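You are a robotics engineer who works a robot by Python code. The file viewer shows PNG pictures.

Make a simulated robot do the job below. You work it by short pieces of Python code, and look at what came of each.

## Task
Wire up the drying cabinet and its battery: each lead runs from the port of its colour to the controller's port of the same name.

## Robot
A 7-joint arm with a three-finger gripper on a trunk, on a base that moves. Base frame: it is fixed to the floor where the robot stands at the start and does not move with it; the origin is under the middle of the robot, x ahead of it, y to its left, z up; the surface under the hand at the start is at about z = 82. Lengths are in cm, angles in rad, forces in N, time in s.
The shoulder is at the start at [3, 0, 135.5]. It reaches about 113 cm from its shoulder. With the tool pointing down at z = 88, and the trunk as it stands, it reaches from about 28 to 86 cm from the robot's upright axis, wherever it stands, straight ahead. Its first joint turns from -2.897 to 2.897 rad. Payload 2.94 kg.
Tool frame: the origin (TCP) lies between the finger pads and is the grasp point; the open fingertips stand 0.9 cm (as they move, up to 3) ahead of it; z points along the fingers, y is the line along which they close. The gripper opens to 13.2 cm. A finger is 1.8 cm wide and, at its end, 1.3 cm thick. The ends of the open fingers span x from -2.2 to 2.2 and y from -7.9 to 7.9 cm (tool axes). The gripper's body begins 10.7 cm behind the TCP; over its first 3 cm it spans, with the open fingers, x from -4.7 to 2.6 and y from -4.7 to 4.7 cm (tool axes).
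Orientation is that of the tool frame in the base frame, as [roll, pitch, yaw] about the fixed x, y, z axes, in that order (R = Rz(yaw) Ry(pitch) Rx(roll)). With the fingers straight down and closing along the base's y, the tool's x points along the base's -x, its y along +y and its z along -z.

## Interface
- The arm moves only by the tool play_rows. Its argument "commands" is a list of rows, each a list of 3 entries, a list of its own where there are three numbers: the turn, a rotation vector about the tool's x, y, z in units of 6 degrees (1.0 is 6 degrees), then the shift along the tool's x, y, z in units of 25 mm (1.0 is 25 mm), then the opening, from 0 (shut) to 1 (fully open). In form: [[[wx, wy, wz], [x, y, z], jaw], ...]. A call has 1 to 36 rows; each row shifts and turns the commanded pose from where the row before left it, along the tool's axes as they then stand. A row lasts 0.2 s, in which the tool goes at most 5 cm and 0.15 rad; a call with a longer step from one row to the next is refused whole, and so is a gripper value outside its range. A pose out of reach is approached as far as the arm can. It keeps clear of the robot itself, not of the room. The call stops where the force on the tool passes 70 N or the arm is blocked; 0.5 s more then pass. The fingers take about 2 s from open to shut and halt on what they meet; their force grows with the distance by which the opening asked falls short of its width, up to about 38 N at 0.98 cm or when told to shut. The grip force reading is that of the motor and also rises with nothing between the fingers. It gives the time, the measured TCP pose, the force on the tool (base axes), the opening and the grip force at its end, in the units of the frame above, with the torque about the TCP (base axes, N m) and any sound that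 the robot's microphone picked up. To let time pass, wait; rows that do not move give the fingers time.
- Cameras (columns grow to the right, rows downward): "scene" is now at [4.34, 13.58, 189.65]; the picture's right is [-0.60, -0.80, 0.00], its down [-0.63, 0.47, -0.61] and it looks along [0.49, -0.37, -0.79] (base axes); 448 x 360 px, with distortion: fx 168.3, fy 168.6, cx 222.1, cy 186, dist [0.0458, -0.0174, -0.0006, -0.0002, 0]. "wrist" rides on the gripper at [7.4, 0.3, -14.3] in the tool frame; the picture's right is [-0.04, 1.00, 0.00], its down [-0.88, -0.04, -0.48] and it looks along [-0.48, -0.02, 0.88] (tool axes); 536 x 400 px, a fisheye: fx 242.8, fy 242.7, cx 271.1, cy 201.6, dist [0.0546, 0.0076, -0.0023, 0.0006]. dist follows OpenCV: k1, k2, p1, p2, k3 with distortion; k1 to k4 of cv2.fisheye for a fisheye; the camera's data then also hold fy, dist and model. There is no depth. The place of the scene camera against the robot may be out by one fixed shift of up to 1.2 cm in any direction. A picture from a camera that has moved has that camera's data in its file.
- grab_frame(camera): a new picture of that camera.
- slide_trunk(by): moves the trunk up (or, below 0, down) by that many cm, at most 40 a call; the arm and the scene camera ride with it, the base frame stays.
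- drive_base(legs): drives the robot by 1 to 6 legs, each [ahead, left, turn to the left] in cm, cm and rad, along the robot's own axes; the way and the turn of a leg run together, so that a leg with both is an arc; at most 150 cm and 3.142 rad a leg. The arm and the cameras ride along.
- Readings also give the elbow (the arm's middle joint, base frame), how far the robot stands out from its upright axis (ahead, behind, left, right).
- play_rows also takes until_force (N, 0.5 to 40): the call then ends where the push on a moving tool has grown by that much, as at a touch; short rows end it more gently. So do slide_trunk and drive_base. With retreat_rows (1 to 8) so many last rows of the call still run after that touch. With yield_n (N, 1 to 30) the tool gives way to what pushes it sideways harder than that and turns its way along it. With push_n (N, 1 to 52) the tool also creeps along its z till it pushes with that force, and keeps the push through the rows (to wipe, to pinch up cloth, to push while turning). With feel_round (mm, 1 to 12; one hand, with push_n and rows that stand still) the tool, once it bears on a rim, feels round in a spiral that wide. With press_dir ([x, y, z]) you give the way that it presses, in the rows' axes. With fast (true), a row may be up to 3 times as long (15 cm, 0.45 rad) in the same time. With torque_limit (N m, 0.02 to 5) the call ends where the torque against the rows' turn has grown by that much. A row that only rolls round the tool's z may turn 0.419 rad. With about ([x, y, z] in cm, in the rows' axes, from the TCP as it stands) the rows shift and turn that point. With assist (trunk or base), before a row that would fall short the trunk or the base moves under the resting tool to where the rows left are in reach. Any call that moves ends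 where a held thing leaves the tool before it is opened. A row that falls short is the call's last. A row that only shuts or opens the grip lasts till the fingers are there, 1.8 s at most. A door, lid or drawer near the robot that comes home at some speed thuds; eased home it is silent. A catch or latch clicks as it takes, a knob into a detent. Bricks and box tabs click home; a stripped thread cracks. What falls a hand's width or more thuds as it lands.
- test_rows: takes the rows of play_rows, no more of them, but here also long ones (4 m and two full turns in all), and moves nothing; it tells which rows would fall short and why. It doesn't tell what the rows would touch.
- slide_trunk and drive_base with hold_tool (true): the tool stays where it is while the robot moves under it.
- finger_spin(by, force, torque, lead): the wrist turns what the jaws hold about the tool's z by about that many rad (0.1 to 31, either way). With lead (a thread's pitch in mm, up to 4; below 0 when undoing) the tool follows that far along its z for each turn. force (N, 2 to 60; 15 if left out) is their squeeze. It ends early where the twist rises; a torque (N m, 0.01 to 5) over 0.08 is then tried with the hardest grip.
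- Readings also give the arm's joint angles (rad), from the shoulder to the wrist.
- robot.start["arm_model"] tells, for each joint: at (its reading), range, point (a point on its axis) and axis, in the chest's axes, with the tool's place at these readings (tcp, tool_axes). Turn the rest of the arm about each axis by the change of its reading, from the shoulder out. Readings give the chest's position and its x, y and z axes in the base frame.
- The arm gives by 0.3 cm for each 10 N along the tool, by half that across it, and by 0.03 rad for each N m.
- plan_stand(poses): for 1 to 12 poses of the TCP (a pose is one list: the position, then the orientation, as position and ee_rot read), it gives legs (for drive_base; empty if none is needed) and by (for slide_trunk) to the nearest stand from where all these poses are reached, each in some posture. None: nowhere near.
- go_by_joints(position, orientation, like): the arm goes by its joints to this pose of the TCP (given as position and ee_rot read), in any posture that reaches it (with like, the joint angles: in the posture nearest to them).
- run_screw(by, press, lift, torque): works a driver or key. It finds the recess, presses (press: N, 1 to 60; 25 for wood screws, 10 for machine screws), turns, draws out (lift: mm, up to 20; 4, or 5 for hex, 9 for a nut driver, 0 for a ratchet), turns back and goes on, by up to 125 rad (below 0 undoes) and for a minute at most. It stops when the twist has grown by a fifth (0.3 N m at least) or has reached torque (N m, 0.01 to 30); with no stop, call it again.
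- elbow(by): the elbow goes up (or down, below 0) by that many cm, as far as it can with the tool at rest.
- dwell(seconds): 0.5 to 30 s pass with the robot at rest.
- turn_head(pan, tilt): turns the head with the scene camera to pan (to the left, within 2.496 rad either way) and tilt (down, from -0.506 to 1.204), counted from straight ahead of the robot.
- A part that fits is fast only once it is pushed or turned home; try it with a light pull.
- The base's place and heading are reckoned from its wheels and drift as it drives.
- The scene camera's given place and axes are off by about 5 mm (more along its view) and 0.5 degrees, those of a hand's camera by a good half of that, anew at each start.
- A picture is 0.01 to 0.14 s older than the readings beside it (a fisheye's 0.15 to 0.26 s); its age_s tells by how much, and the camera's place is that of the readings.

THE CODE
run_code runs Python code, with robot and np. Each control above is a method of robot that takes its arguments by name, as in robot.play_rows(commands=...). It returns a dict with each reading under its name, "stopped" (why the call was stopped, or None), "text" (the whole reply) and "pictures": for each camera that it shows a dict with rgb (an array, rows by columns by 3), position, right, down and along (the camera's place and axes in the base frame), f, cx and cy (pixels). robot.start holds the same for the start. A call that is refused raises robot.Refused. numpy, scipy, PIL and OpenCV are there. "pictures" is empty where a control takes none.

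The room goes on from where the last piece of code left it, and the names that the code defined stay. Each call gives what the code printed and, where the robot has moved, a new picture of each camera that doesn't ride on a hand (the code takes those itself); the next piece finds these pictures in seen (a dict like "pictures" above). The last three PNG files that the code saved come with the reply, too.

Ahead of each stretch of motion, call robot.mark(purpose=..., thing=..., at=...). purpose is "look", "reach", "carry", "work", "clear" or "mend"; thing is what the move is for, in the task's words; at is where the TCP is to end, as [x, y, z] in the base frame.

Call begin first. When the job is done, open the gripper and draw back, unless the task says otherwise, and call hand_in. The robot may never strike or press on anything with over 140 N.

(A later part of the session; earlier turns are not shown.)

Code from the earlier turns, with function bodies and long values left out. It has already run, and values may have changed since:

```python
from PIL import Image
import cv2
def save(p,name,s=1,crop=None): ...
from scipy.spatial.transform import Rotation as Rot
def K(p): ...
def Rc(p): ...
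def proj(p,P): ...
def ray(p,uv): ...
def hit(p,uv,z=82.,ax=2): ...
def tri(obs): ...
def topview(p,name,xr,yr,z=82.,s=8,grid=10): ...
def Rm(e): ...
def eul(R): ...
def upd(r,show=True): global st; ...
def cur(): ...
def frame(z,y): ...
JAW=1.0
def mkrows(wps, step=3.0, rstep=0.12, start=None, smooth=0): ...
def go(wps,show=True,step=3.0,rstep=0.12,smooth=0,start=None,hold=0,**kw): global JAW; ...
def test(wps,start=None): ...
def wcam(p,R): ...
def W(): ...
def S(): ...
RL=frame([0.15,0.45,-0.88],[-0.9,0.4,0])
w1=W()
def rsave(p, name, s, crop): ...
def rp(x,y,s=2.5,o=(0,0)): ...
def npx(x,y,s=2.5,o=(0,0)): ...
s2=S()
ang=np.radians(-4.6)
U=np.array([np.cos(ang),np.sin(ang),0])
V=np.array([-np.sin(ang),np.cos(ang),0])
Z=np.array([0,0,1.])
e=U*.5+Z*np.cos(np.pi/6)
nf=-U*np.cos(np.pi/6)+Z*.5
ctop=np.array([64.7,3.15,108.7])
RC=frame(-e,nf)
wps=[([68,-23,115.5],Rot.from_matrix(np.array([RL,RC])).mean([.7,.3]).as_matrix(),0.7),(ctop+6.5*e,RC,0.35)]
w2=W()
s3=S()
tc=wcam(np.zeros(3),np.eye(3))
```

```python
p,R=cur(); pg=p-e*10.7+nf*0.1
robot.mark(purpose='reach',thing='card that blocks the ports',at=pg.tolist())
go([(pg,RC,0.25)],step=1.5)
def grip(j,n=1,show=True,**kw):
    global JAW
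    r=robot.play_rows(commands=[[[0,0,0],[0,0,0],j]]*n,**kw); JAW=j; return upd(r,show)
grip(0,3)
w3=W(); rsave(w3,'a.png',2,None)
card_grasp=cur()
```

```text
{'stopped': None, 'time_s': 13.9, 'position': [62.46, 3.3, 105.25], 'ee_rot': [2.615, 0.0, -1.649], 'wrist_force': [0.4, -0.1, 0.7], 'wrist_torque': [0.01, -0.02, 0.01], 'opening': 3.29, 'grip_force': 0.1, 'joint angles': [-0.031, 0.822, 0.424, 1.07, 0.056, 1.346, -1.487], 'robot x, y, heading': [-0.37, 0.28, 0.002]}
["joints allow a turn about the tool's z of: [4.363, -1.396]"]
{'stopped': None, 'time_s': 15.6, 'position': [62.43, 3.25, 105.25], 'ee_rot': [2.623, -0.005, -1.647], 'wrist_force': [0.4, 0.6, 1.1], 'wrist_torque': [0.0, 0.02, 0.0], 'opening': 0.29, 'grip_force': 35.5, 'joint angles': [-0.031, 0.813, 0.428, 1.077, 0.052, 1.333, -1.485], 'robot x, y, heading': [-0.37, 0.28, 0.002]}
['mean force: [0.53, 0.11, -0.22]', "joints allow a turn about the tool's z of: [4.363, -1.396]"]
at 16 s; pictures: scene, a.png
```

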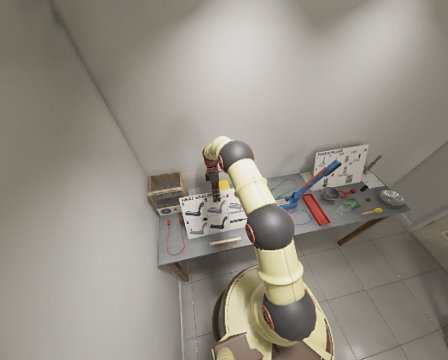

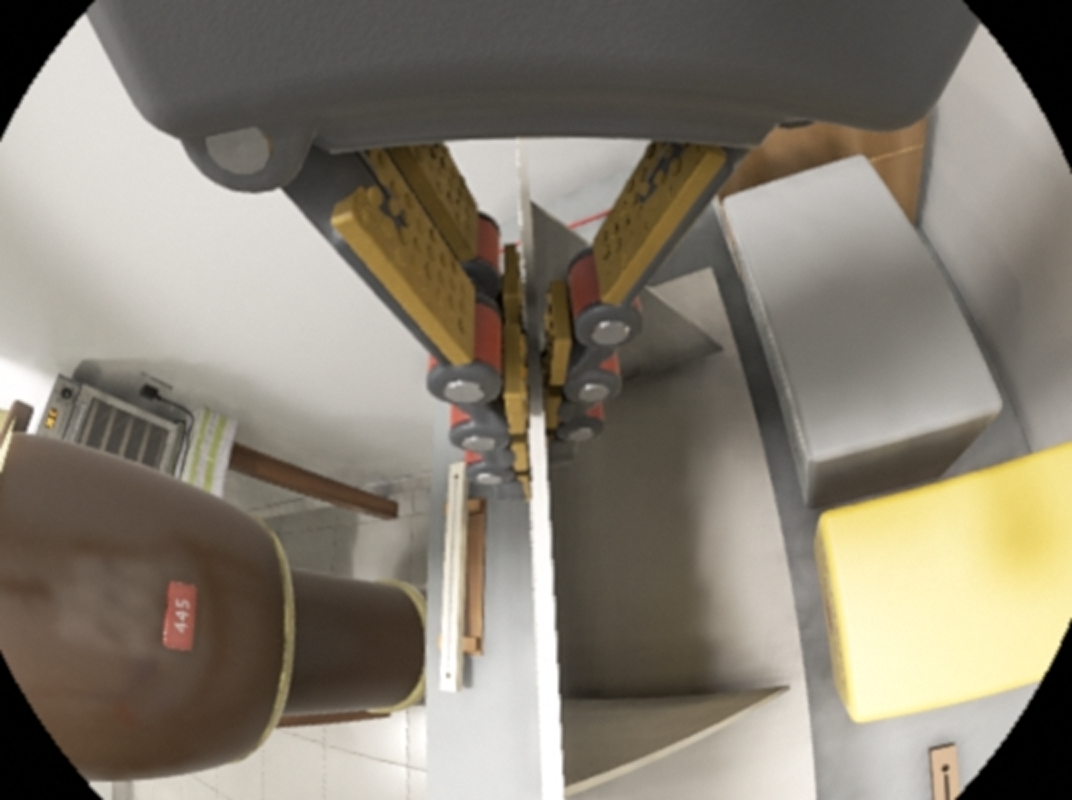

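```python
p,R=cur()
robot.mark(purpose='carry',thing='card that blocks the ports',at=(p+4*Z-1.5*U).tolist())
go([(p+4*Z-1.5*U,R,0)],step=0.5,until_force=15)
w4=W(); rsave(w4,'a.png',2,None)
```

```text
{'stopped': None, 'time_s': 17.8, 'position': [60.97, 3.55, 109.16], 'ee_rot': [2.623, 0.004, -1.65], 'wrist_force': [-1.0, -0.4, -2.3], 'wrist_torque': [-0.04, -0.12, 0.03], 'opening': 0.29, 'grip_force': 34.9, 'joint angles': [-0.033, 0.719, 0.436, 1.147, 0.059, 1.349, -1.489], 'robot x, y, heading': [-0.37, 0.28, 0.002]}
["joints allow a turn about the tool's z of: [4.363, -1.396]"]
at 18 s; pictures: scene, a.png
```

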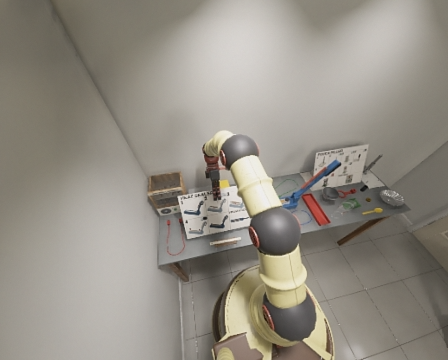

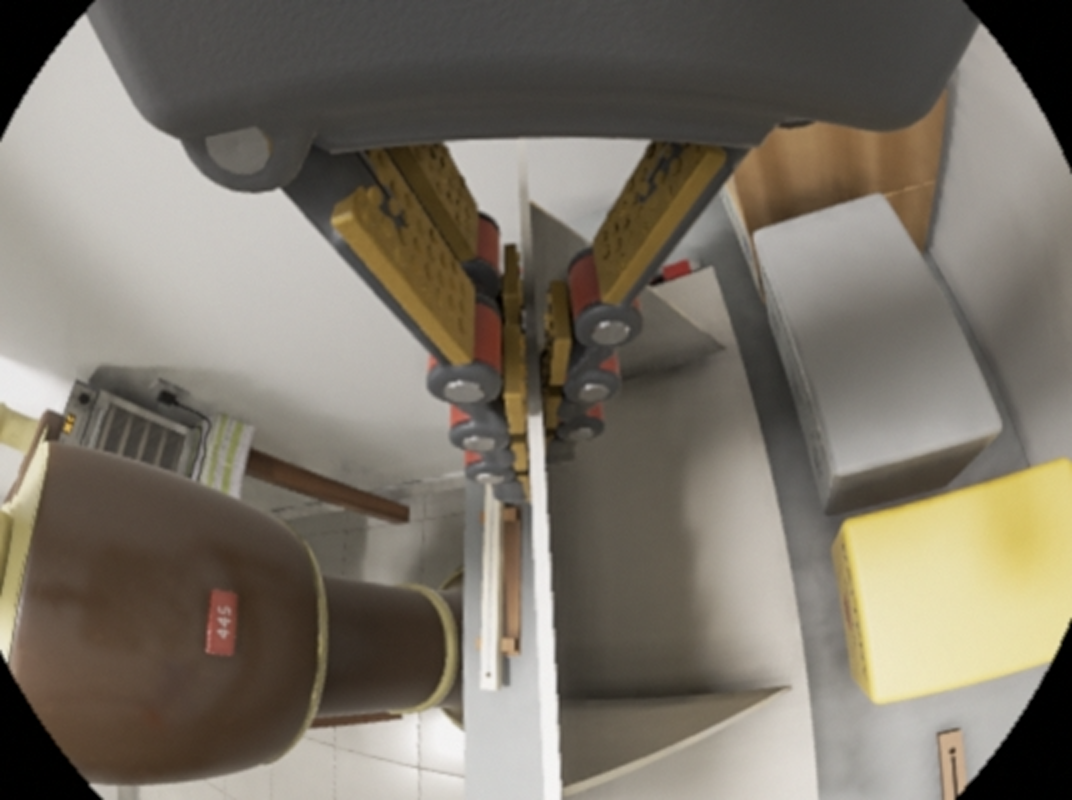

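```python
im=topview(s2,None,(-115,-35),(-35,35),z=76,s=14).astype(float); Image.fromarray(np.clip((im-120)*2.6,0,255).astype(np.uint8)).save('a.png')
rsave(w2,'b.png',7,(30,180,220,290))
# table leg foot and cloth corner at the wall
print('leg foot',hit(w2,rp(508,650),0))
for z in (70,73,76,79,82): print(z,hit(w2,rp(285,537),z),hit(w2,rp(270,620),z),hit(s2,npx(800,930,3),z),hit(s2,npx(646,768,3),z))
print('oven knob',tri([(w2,rp(126,520)),(s2,npx(1090,992,3))]),tri([(w2,rp(111,547)),(s2,npx(1043,941,3))]))
print('oven foot',tri([(w2,rp(262,562)),(s2,npx(1022,1037,3))]))
```

```text
leg foot [-45.46  47.52   0.  ]
70 [-52.93  60.01  70.  ] [-53.24  39.6   70.  ] [-44.91  17.42  70.  ] [-49.38 -26.61  70.  ]
73 [-46.28  56.6   73.  ] [-46.58  37.27  73.  ] [-44.02  17.3   73.  ] [-48.39 -25.64  73.  ]
76 [-39.63  53.2   76.  ] [-39.91  34.93  76.  ] [-43.14  17.18  76.  ] [-47.39 -24.67  76.  ]
79 [-32.98  49.8   79.  ] [-33.25  32.6   79.  ] [-42.26  17.06  79.  ] [-46.4 -23.7  79. ]
82 [-26.34  46.39  82.  ] [-26.59  30.27  82.  ] [-41.37  16.93  82.  ] [-45.4  -22.73  82.  ]
oven knob (array([-51.98,  48.  , 106.26]), [array([ 0.3, -1.5]), array([2.1, 2.1])]) (array([-53.44,  42.02, 107.32]), [array([ 0.4, -1.9]), array([2.4, 2.4])])
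oven foot (array([-54.63,  52.75,  73.79]), [array([-0. ,  0.1]), array([-0.1, -0.1])])
at 18 s; pictures: a.png, b.png
```

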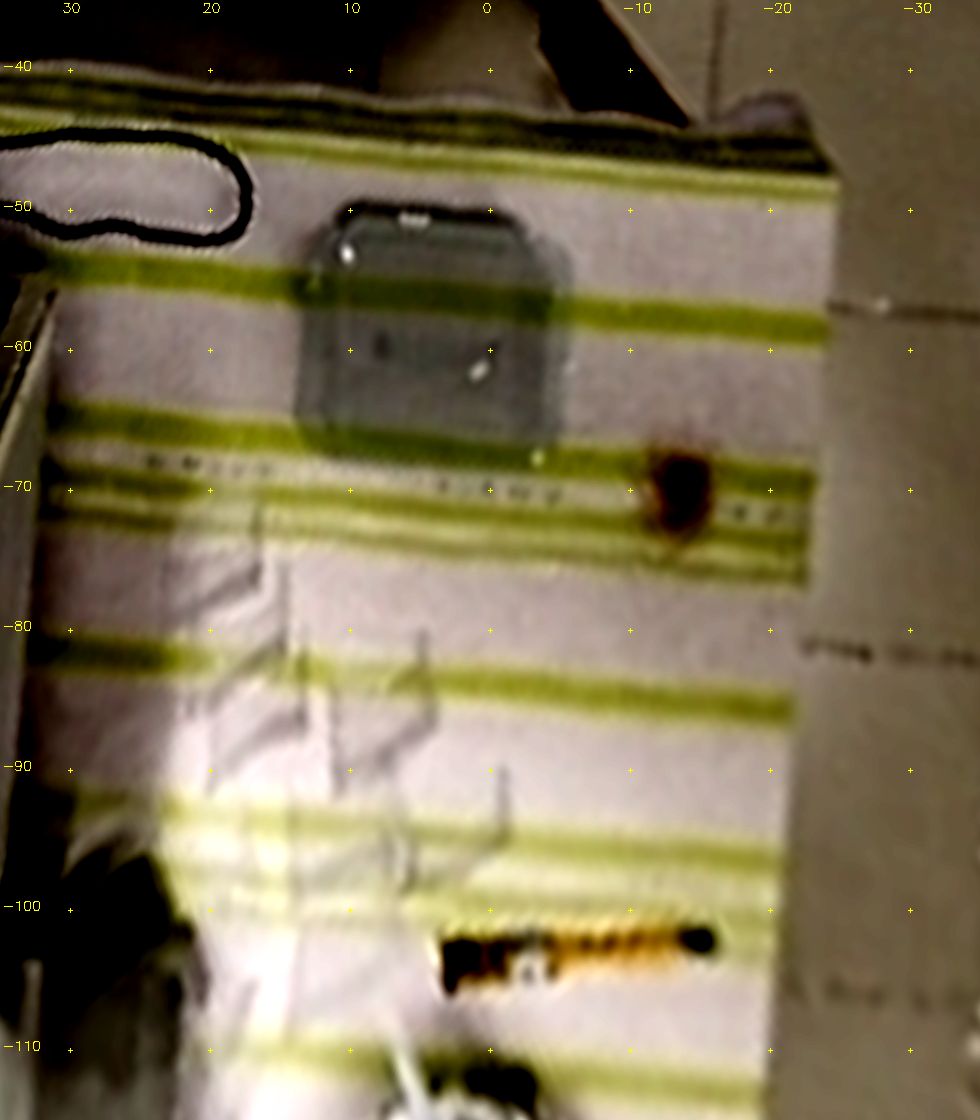

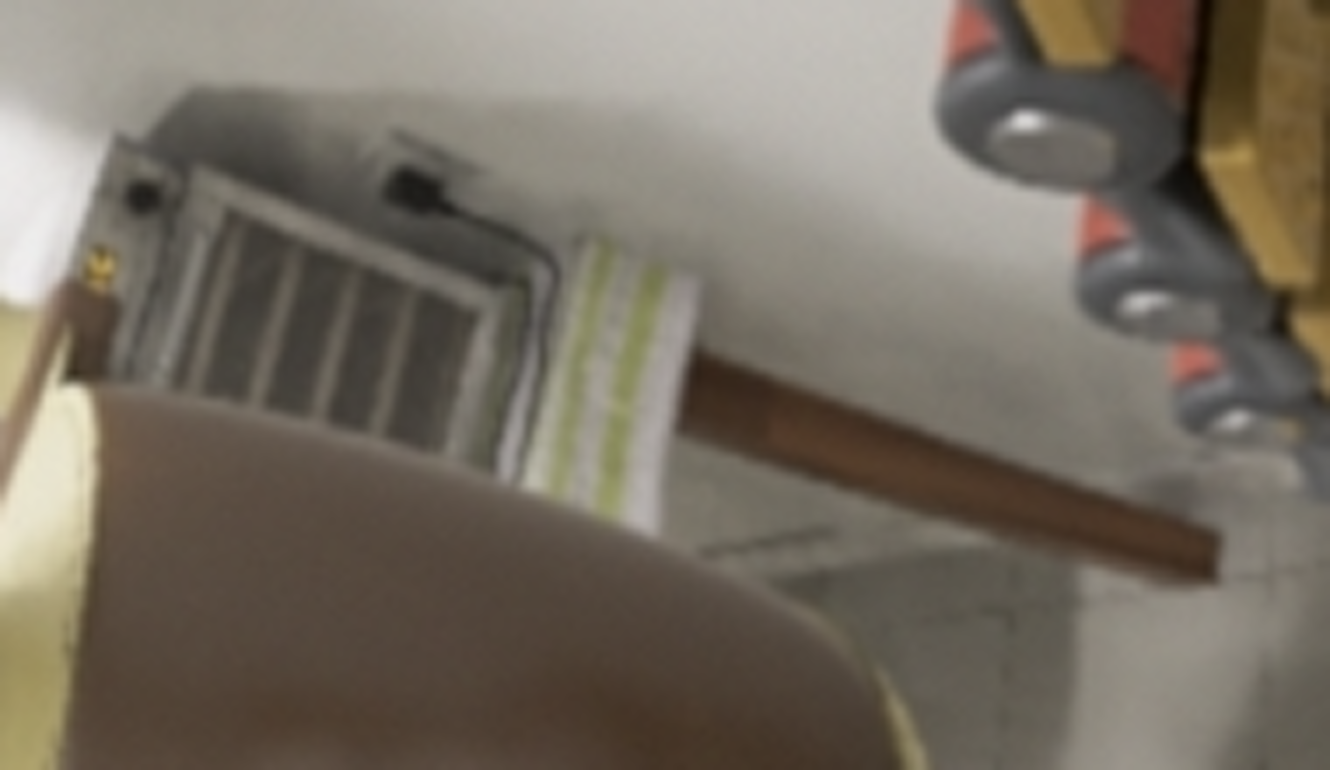

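```python
def Rz(a): return Rot.from_rotvec([0,0,a]).as_matrix()
def pol(r,a,z): a=np.radians(a); return np.array([r*np.cos(a),r*np.sin(a),z])
RCg=card_grasp[1]; park=np.array([-76,-19.6,98.3]); RP=Rz(-np.pi/2)@RCg
swing=[(pol(56,3,118),RCg,0)]
for a,r,yaw,z in [(-15,53,-12,121),(-40,52,-30,121),(-65,53,-47,120),(-90,57,-62,118),(-115,63,-74,115),(-140,71,-84,112)]:
    swing.append((pol(r,a,z),Rz(np.radians(yaw))@RCg,0))
swing.append((park+Z*8,RP,0))
r=test(swing+[(park,RP,0)])
if 'every row' in r['text']:
    robot.mark(purpose='carry',thing='card that blocks the ports',at=park.tolist())
    go(swing,step=4.6,smooth=1)
    w5=W(); s4=S(); rsave(w5,'a.png',2.5,None); save(s4,'b.png',7,(135,160,320,280))
```

```text
would fall short: row 20 (row 20: the arm is stretched; short by 6.0 cm and 0.0 rad; the last pose is in reach with the trunk moved by -10.0 cm; with assist the robot looks for a place from which the rows are in reach)
at 18 s; pictures: scene
```

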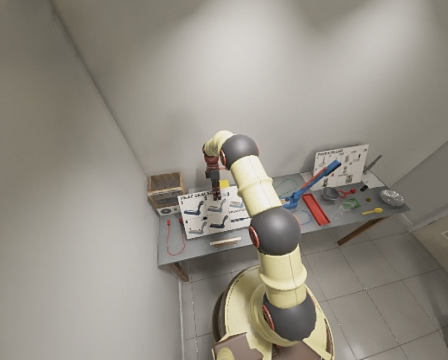

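```python
park=np.array([-72,-20.0,98.3]); swing[-1]=(park+Z*8,RP,0); swing[-2]=(pol(68,-140,112),swing[-2][1],0)
r=test(swing+[(park-Z,RP,0)]); r=test(swing)
if 'every row' in r['text']:
    robot.mark(purpose='carry',thing='card that blocks the ports',at=park.tolist())
    print(len(mkrows(swing,4.6)))
    go(swing,step=4.6,smooth=1)
    w5=W(); s4=S(); rsave(w5,'a.png',2.5,None); save(s4,'b.png',7,(135,160,320,280))
```

```text
every row is in reach
every row is in reach
43
{'stopped': None, 'time_s': 26.3, 'position': [-52.24, -42.89, 112.42], 'ee_rot': [2.623, -0.005, -3.118], 'wrist_force': [0.0, -0.4, -2.6], 'wrist_torque': [-0.08, 0.0, 0.01], 'opening': 0.29, 'grip_force': 35.4, 'joint angles': [2.342, 0.911, 0.283, 0.911, -0.372, 1.419, -2.236], 'robot x, y, heading': [-0.37, 0.28, 0.002]}
["joints allow a turn about the tool's z of: [5.236, -0.698]"]
{'stopped': None, 'time_s': 28.8, 'position': [-72.35, -19.47, 106.65], 'ee_rot': [2.621, -0.006, 3.061], 'wrist_force': [0.3, 0.8, -3.1], 'wrist_torque': [-0.13, 0.02, 0.04], 'opening': 0.29, 'grip_force': 35.6, 'joint angles': [2.735, 1.171, 0.176, 0.681, -0.466, 1.386, -2.499], 'robot x, y, heading': [-0.37, 0.28, 0.002]}
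["joints allow a turn about the tool's z of: [5.585, -0.349]"]
at 29 s; pictures: scene, a.png, b.png
```

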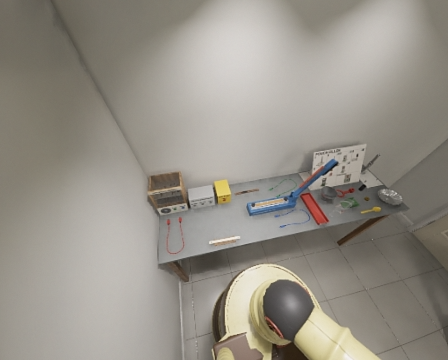

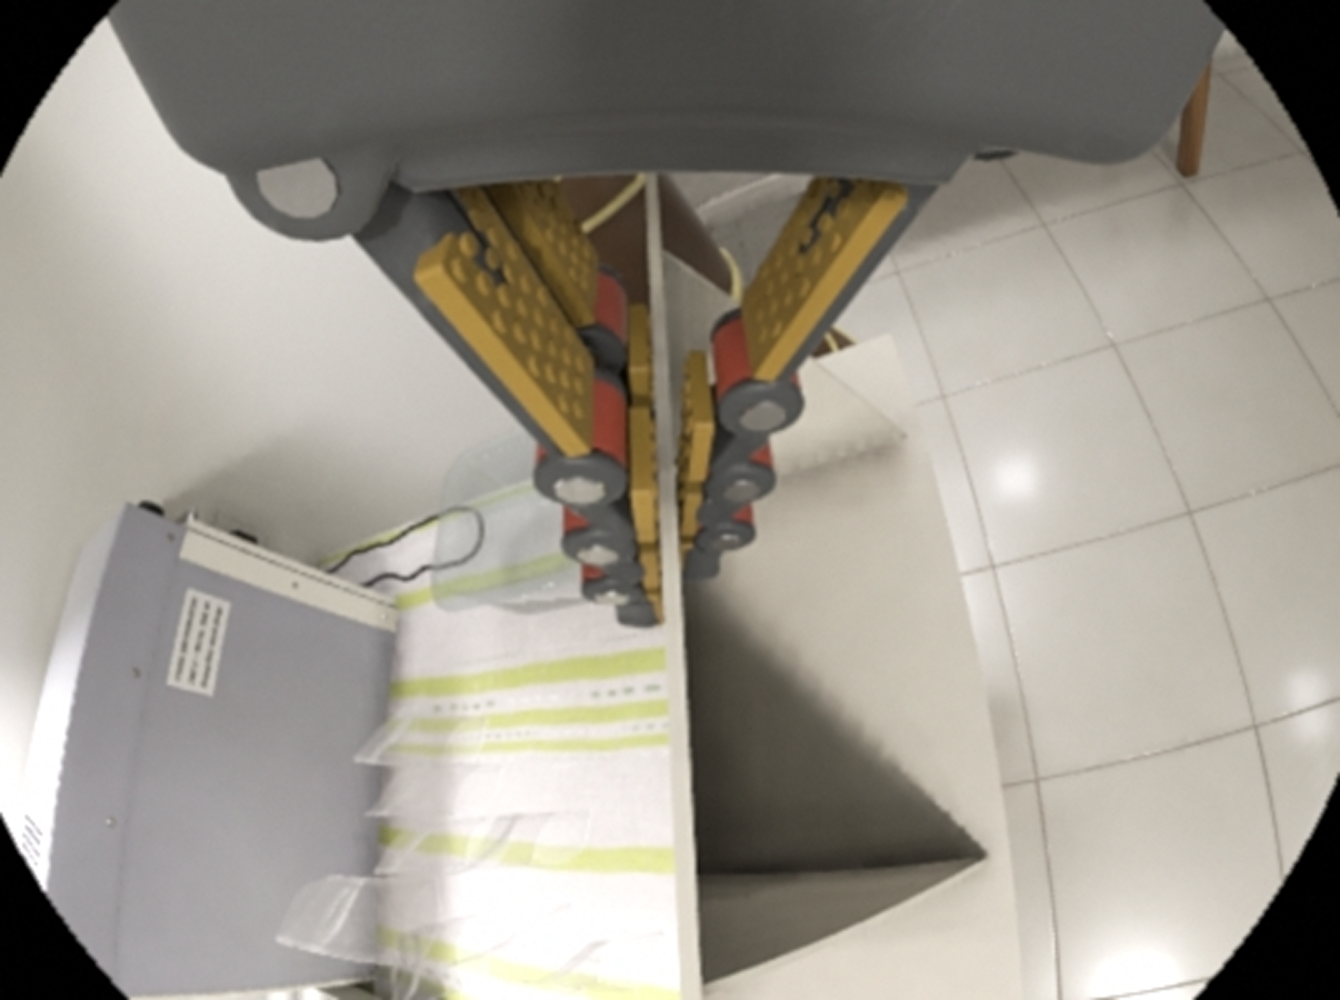

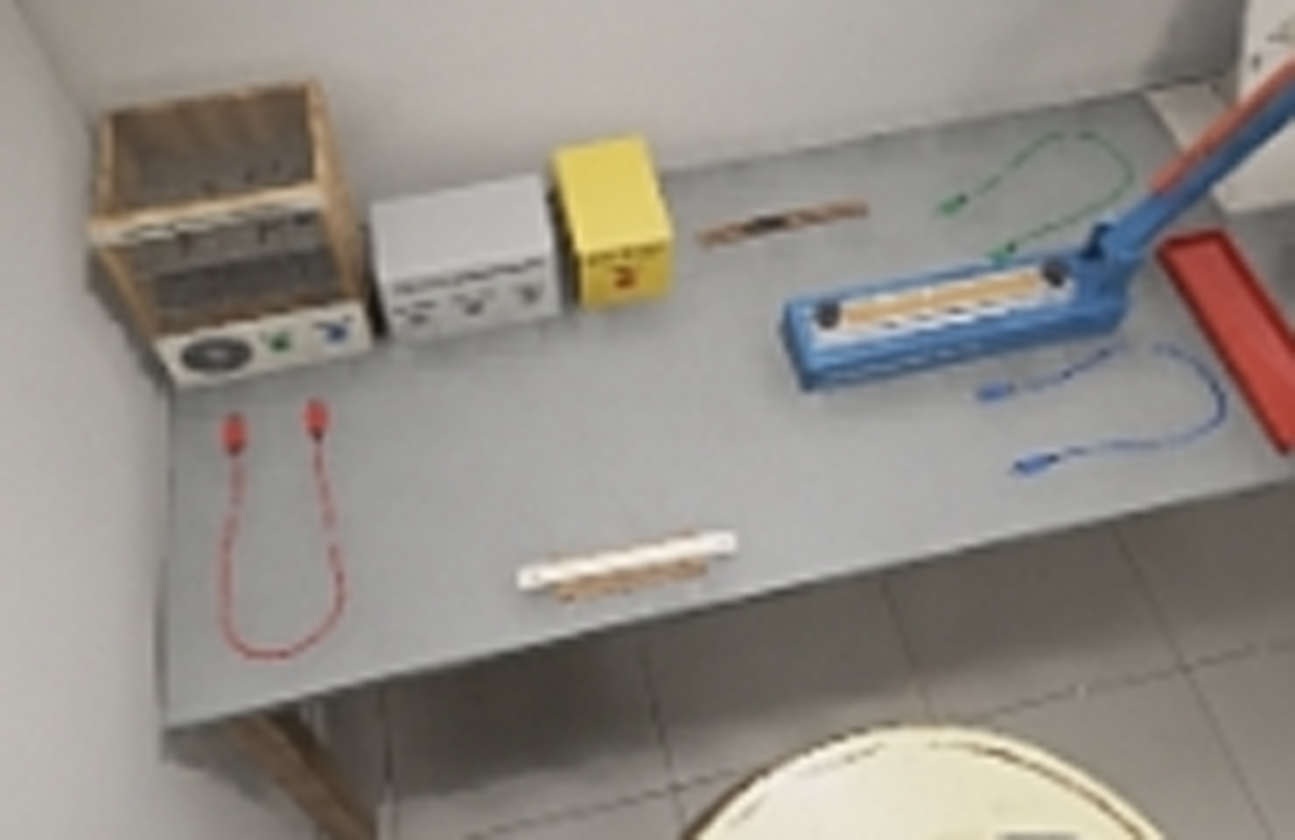

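```python
ims=[]
for z in (73,76):
    ims.append(np.hstack([topview(s2,None,(-105,-40),(-30,30),z=z,s=9),topview(w5,None,(-105,-40),(-30,30),z=z,s=9)]))
Image.fromarray(np.vstack(ims)).save('a.png')
p,R=cur()
foot=np.array([[47.7,-16.4,82.2],[67.15,-17.9,82.2],[70.6,24.3,82.2],[51.1,25.8,82.2]])
footT=(foot-card_grasp[0])@card_grasp[1]
print(p+footT@R.T)
```

```text
[[-91.95  -4.61  83.65]
 [-93.54 -24.05  83.61]
 [-51.36 -27.68  83.57]
 [-49.77  -8.19  83.6 ]]
at 29 s; pictures: a.png
```

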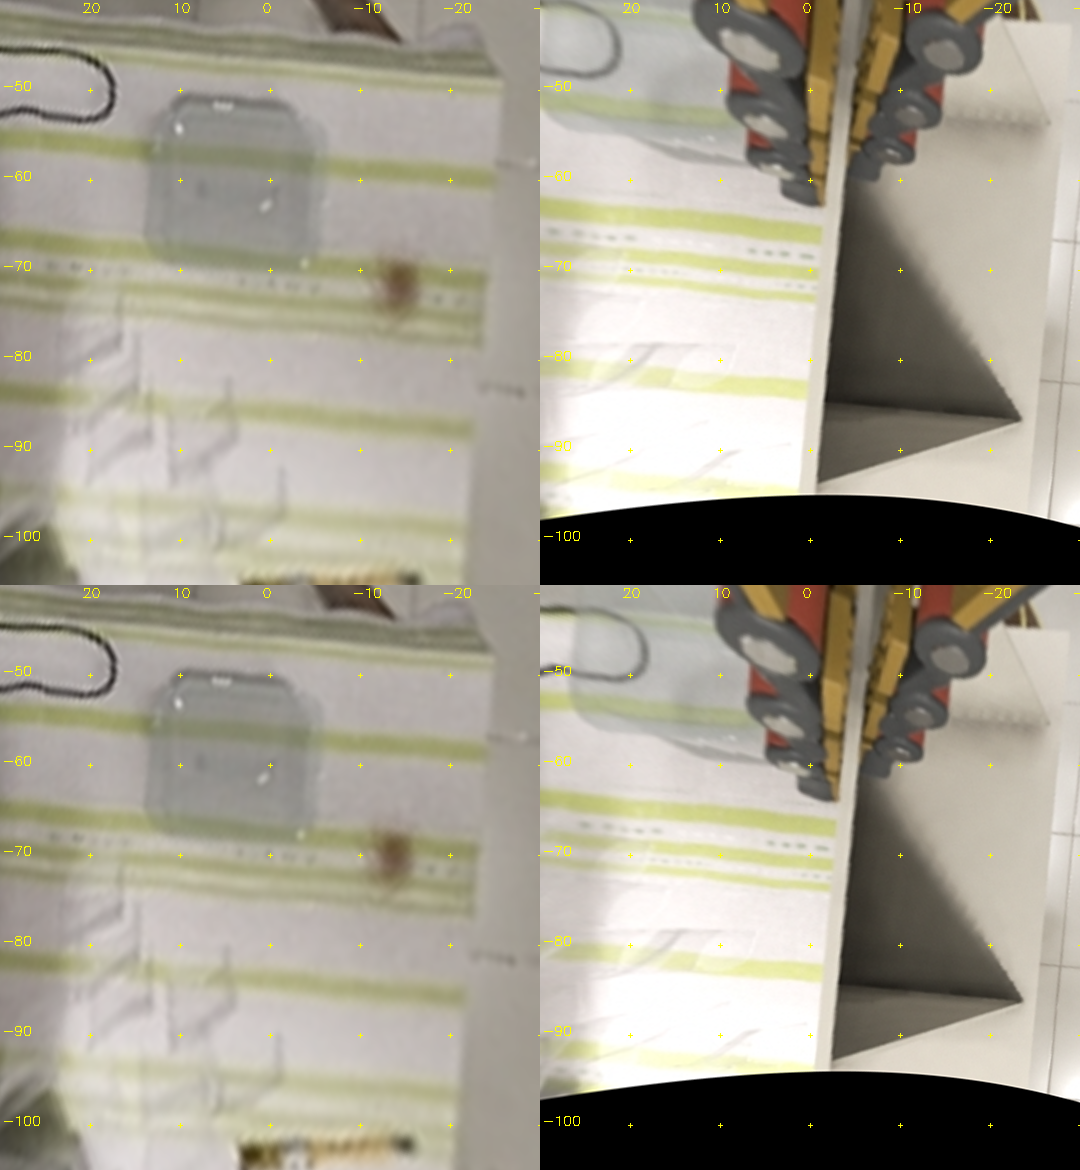

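```python
p,R=cur(); 
robot.mark(purpose='carry',thing='card that blocks the ports',at=[p[0],p[1],100.8])
go([(p-3*Z,R,0,1.0),(p-8.5*Z,R,0,0.3)],until_force=3)
upd(robot.dwell(seconds=0.5))
w6=W(); rsave(w6,'a.png',2,None)
```

```text
{'stopped': "stopped in row 21: the force on the tool changed by as much as was asked; the commanded pose now lies on the row's line, as far along as the tool got", 'time_s': 34.2, 'position': [-72.23, -19.65, 99.1], 'ee_rot': [2.621, -0.006, 3.061], 'wrist_force': [-0.2, 0.3, -1.9], 'wrist_torque': [-0.07, 0.05, 0.02], 'opening': 0.29, 'grip_force': 35.2, 'joint angles': [2.733, 1.299, 0.171, 0.614, -0.471, 1.339, -2.473], 'robot x, y, heading': [-0.37, 0.28, 0.002]}
["joints allow a turn about the tool's z of: [5.585, -0.524]", "stopped in row 21: the force on the tool changed by as much as was asked; the commanded pose now lies on the row's line, as far along as the tool got"]
{'stopped': None, 'time_s': 34.7, 'position': [-72.23, -19.67, 99.09], 'ee_rot': [2.621, -0.006, 3.061], 'wrist_force': [1.1, 0.3, -1.8], 'wrist_torque': [-0.04, 0.05, 0.01], 'opening': 0.29, 'grip_force': 35.4, 'joint angles': [2.733, 1.299, 0.169, 0.614, -0.471, 1.34, -2.473], 'robot x, y, heading': [-0.37, 0.28, 0.002]}
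['mean force: [0.05, -0.17, -2.23]']
at 35 s; pictures: scene, a.png
```

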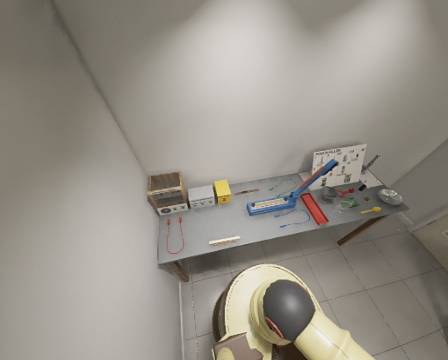

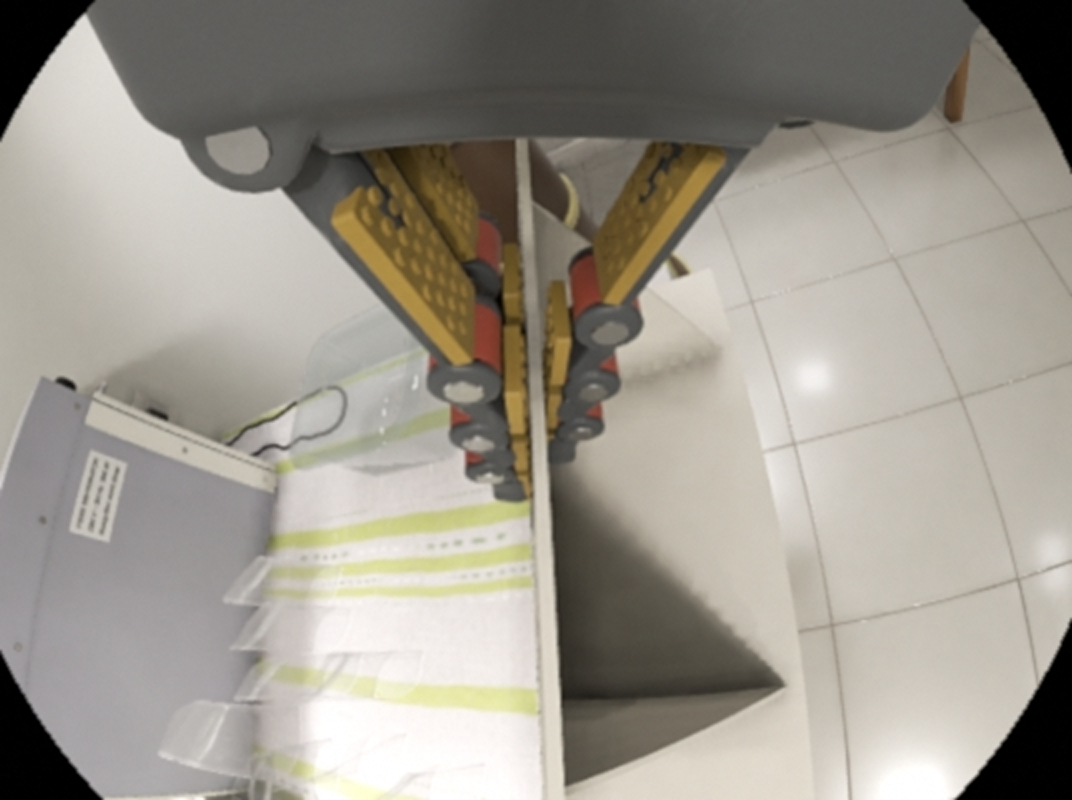

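```python
p,R=cur(); card_park=(p.copy(),R.copy())
robot.mark(purpose='clear',thing='card that blocks the ports',at=(p-R[:,2]*10).tolist())
go([(p-0.12*Z,R,0),(None,None,0.25)],hold=2)
w7=W(); rsave(w7,'a.png',2,None)
ims=[S() for i in range(5)]; s4=dict(ims[0]); s4['rgb']=np.mean([i['rgb'] for i in ims],0).astype(np.uint8)
topview(s4,'b.png',(35,90),(-25,48),z=82.5,s=18,grid=5)
# view of the port faces
O=np.array([70.85,0,0])
def B(a,b,z): return O+U*a+V*b+Z*z
def toB(P): 
    P=np.asarray(P,float)-O; return np.stack([P@U,P@V,P@Z],-1)
def faceview(p,name,br,zr,a=0,s=20,grid=5):
    bs=np.arange(br[1],br[0],-1/s); zs=np.arange(zr[1],zr[0],-1/s); Bb,Zz=np.meshgrid(bs,zs)
    P=O+U*a+Bb[...,None]*V+Zz[...,None]*Z; uv=proj(p,P).astype(np.float32)
    im=cv2.remap(np.ascontiguousarray(p['rgb']),uv[...,0],uv[...,1],cv2.INTER_CUBIC)
    if grid:
        for z in np.arange(np.ceil(zr[0]/grid)*grid,zr[1],grid):
            r=int(round((zr[1]-z)*s)); cv2.putText(im,'%g'%z,(2,r),0,0.45,(255,0,255),1)
            for b in np.arange(np.ceil(br[0]/grid)*grid,br[1],grid):
                cv2.drawMarker(im,(int(round((br[1]-b)*s)),r),(255,0,255),0,5,1)
        for b in np.arange(np.ceil(br[0]/grid)*grid,br[1],grid):
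            cv2.putText(im,'%g'%b,(int(round((br[1]-b)*s))-8,12),0,0.45,(255,0,255),1)
    if name: Image.fromarray(im).save(name)
    return im
faceview(s4,'c.png',(-14,46),(80,98),s=22);
```

```text
{'stopped': None, 'time_s': 36.7, 'position': [-72.22, -19.57, 99.15], 'ee_rot': [2.63, -0.005, 3.059], 'wrist_force': [-0.1, -0.9, 0.1], 'wrist_torque': [0.02, 0.0, 0.02], 'opening': 3.25, 'grip_force': 0.1, 'joint angles': [2.735, 1.293, 0.175, 0.62, -0.466, 1.33, -2.473], 'robot x, y, heading': [-0.37, 0.28, 0.002]}
['mean force: [-0.04, -0.02, -0.04]', "joints allow a turn about the tool's z of: [5.585, -0.524]"]
at 37 s; pictures: scene, a.png, b.png, c.png
```

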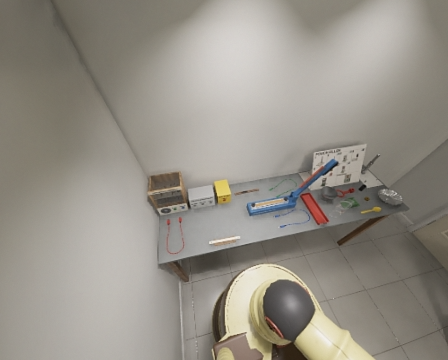

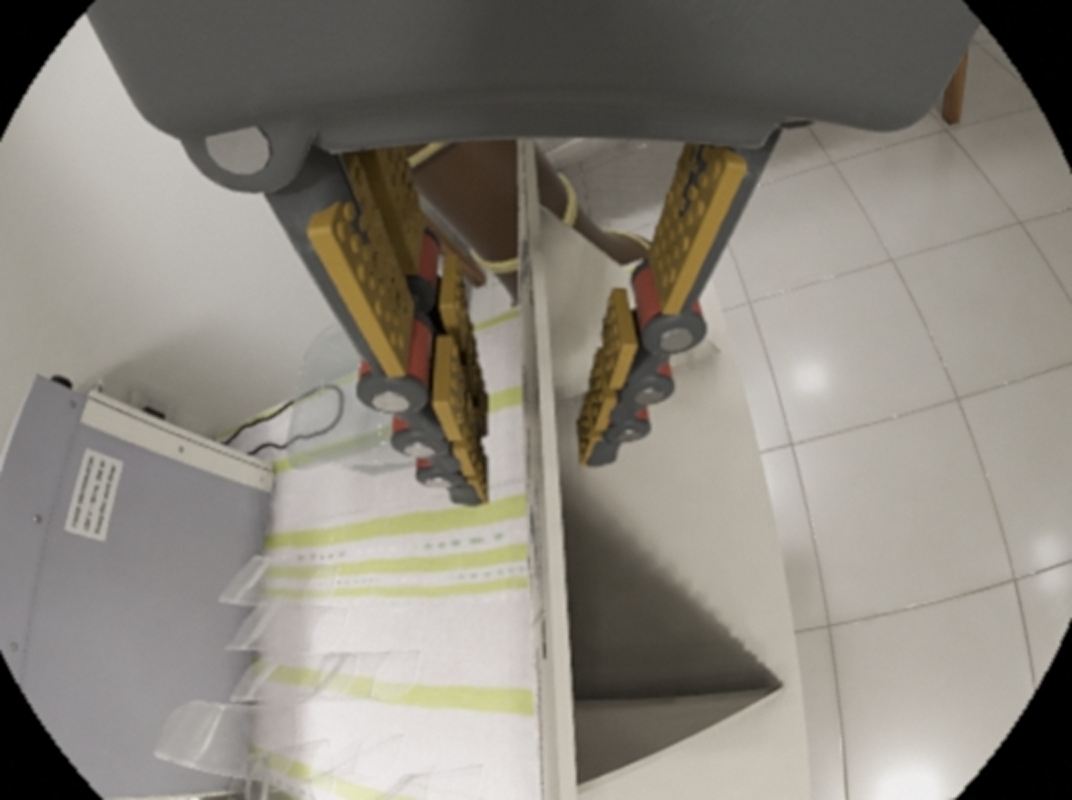

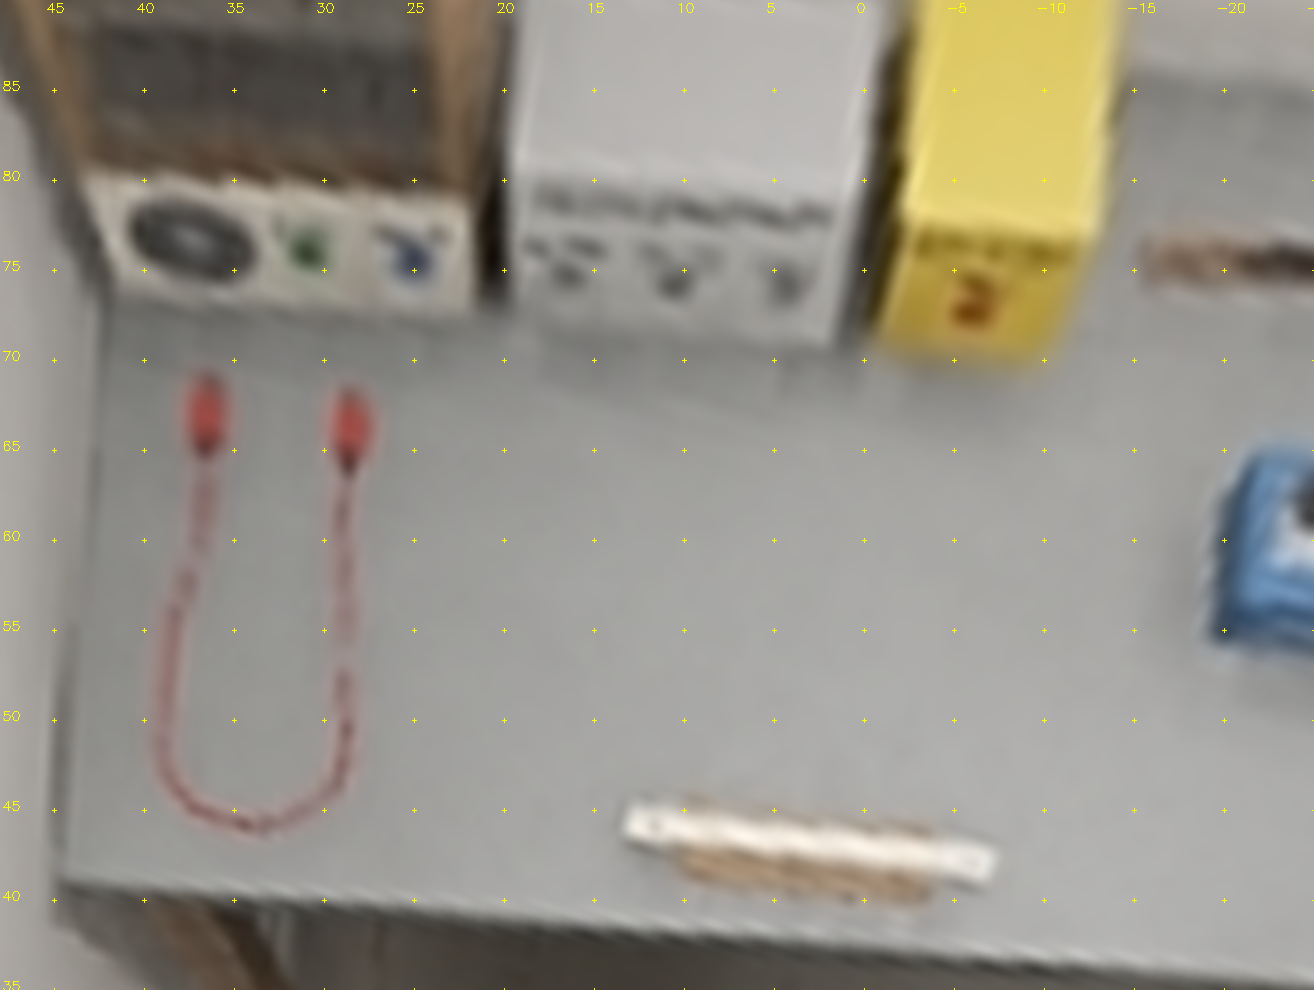

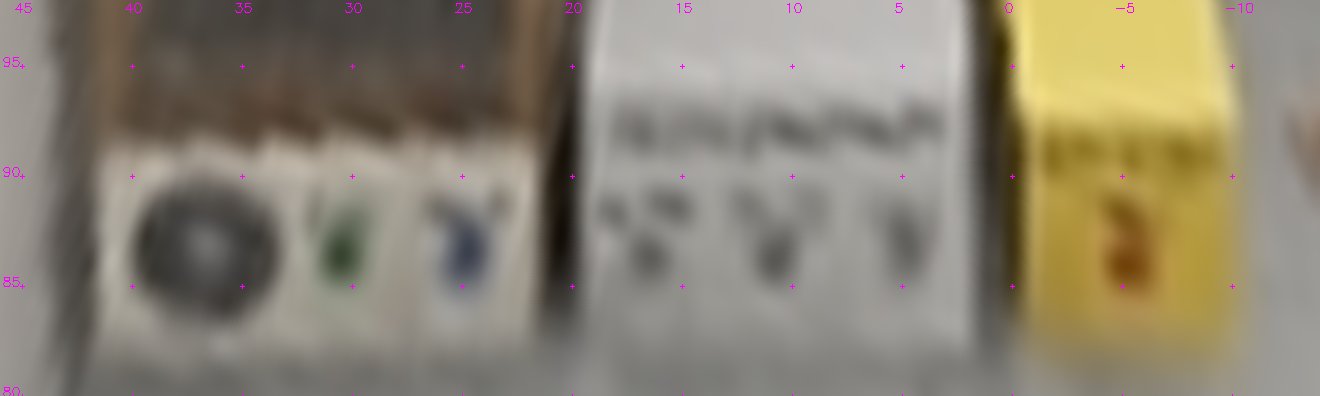

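```python
def RT(t=0,yaw=0,roll=0):
    # tool over a plug that points along U turned by yaw (deg); t: lean of the hand back over the lead
    d=Rz(np.radians(yaw))@U; l=np.cross(Z,d); t=np.radians(t)
    return Rot.from_rotvec(d*np.radians(roll)).as_matrix()@frame(-Z*np.cos(t)+d*np.sin(t),l)
def slerp(A,Bm,f): return A@Rot.from_rotvec(Rot.from_matrix(A.T@Bm).as_rotvec()*f).as_matrix()
p,R=cur()
out=[(p-R[:,2]*9.5,R,0.25,2.5),(p-R[:,2]*9.5+np.array([4,-3,5]),R,0.3)]
back=[(pol(62,-138,117),Rz(np.radians(-82))@slerp(RCg,frame(-Z,-U),0.5),0.35),(pol(55,-110,117),Rz(np.radians(-84))@frame(-Z,-U),0.35),(pol(50,-80,114),RT(3,-5),0.35),(pol(50,-50,109),RT(6,-5),0.35),(pol(53,-22,101),RT(10,-2),0.35),(B(-12,2,93),RT(10),0.35)]
r=test(out+back)
if 'every row' in r['text']:
    robot.mark(purpose='clear',thing='card that blocks the ports',at=out[-1][0].tolist())
    go(out,show=False); w8=W()
    robot.mark(purpose='reach',thing='red lead',at=B(-7.5,28.3,85.3).tolist())
    print(len(mkrows(back,4.9)))
    go(back,step=4.9,smooth=1)
    w9=W(); rsave(w8,'a.png',1.5,None); rsave(w9,'b.png',2.5,None); faceview(w9,'c.png',(-14,36),(80,98),s=28);
```

```text
every row is in reach
36
{'stopped': None, 'time_s': 47.0, 'position': [59.13, 2.94, 92.97], 'ee_rot': [3.14, 0.173, 3.056], 'wrist_force': [-1.3, 0.0, -1.3], 'wrist_torque': [0.02, -0.01, 0.0], 'opening': 4.59, 'grip_force': 0.0, 'joint angles': [-0.063, 0.586, 0.639, 1.616, -0.182, 0.127, 0.326], 'robot x, y, heading': [-0.37, 0.28, 0.002]}
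["joints allow a turn about the tool's z of: [2.793, -3.665]"]
at 47 s; pictures: scene, a.png, b.png, c.png
```

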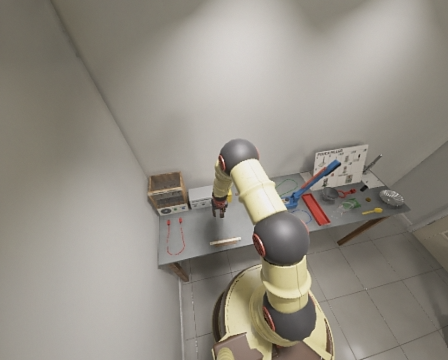

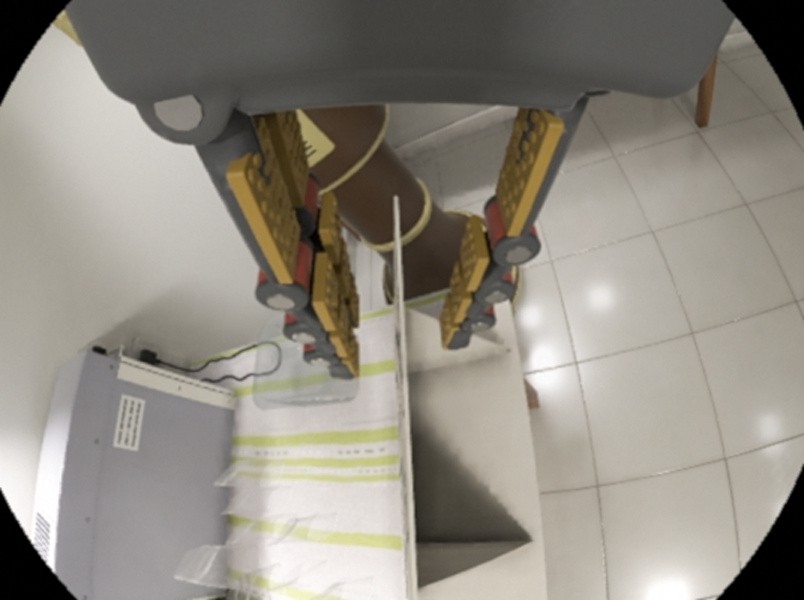

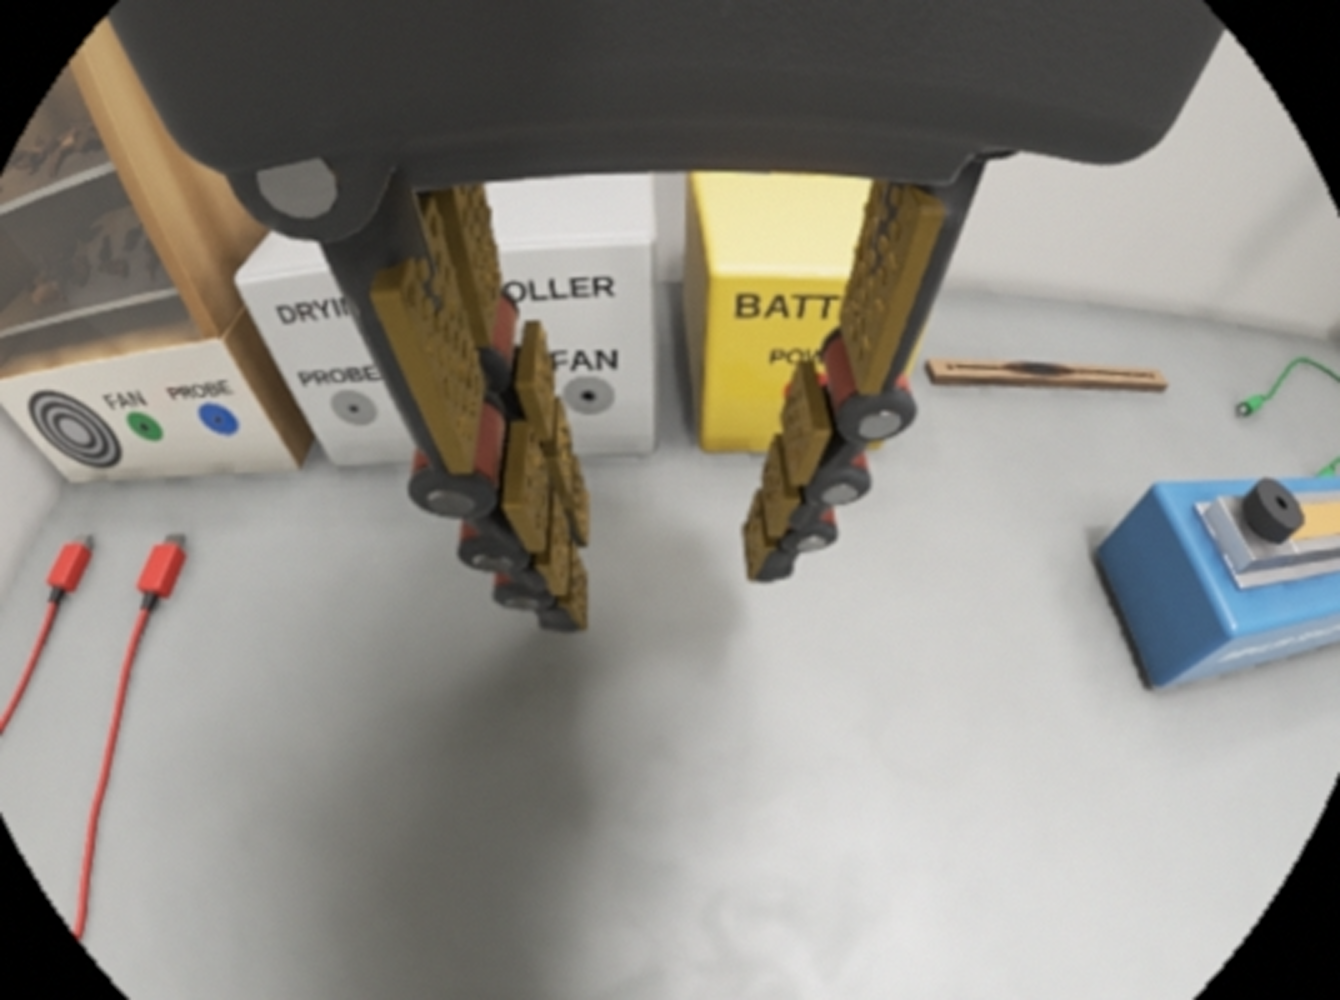

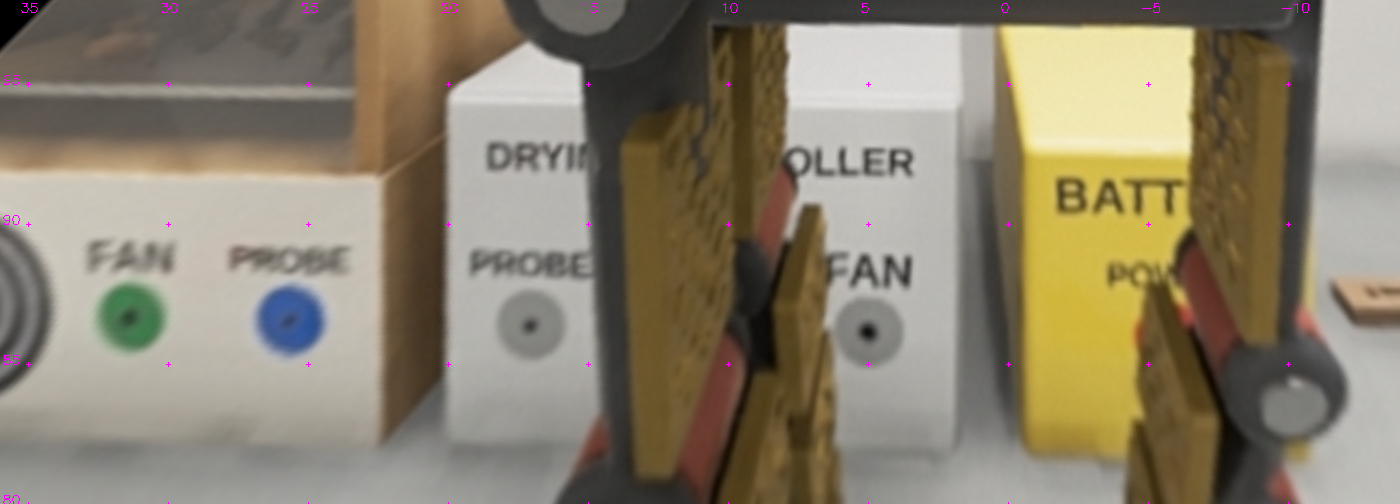

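```python
def Wm(n=4):
    rs=[W() for i in range(n)]; c=dict(rs[-1]); c['rgb']=np.mean([i['rgb'] for i in rs],0).round().astype(np.uint8); c['tcp']=cur(); return c
w9=Wm()
robot.mark(purpose='reach',thing='red lead',at=B(-7.5,28.6,85.3).tolist())
go([(B(-10,11.3,89.5),RT(7),0.35)],step=2.5); w10=Wm()
go([(B(-7.3,28.6,88.5),RT(3,4),0.35)],step=2.5); w11=Wm()
rsave(w10,'a.png',2.5,None); rsave(w11,'b.png',2.5,None)
Image.fromarray(np.vstack([faceview(w,None,(-12,36),(81,93),s=30) for w in (w9,w10,w11)])).save('c.png')
```

```text
{'stopped': None, 'time_s': 49.3, 'position': [61.75, 11.9, 89.37], 'ee_rot': [-3.137, 0.121, 3.064], 'wrist_force': [0.8, -0.6, -0.2], 'wrist_torque': [0.04, -0.02, 0.0], 'opening': 4.59, 'grip_force': 0.1, 'joint angles': [-0.215, 0.73, 0.6, 1.449, -0.155, 0.244, 0.442], 'robot x, y, heading': [-0.37, 0.28, 0.002]}
["joints allow a turn about the tool's z of: [2.618, -3.491]"]
{'stopped': None, 'time_s': 51.4, 'position': [65.55, 28.97, 88.47], 'ee_rot': [-3.139, 0.055, 3.134], 'wrist_force': [0.0, 0.7, 0.3], 'wrist_torque': [0.0, 0.02, -0.01], 'opening': 4.59, 'grip_force': 0.1, 'joint angles': [-0.443, 0.948, 0.454, 1.166, -0.049, 0.52, 0.492], 'robot x, y, heading': [-0.37, 0.28, 0.002]}
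["joints allow a turn about the tool's z of: [2.443, -3.491]"]
at 51 s; pictures: scene, a.png, b.png, c.png
```

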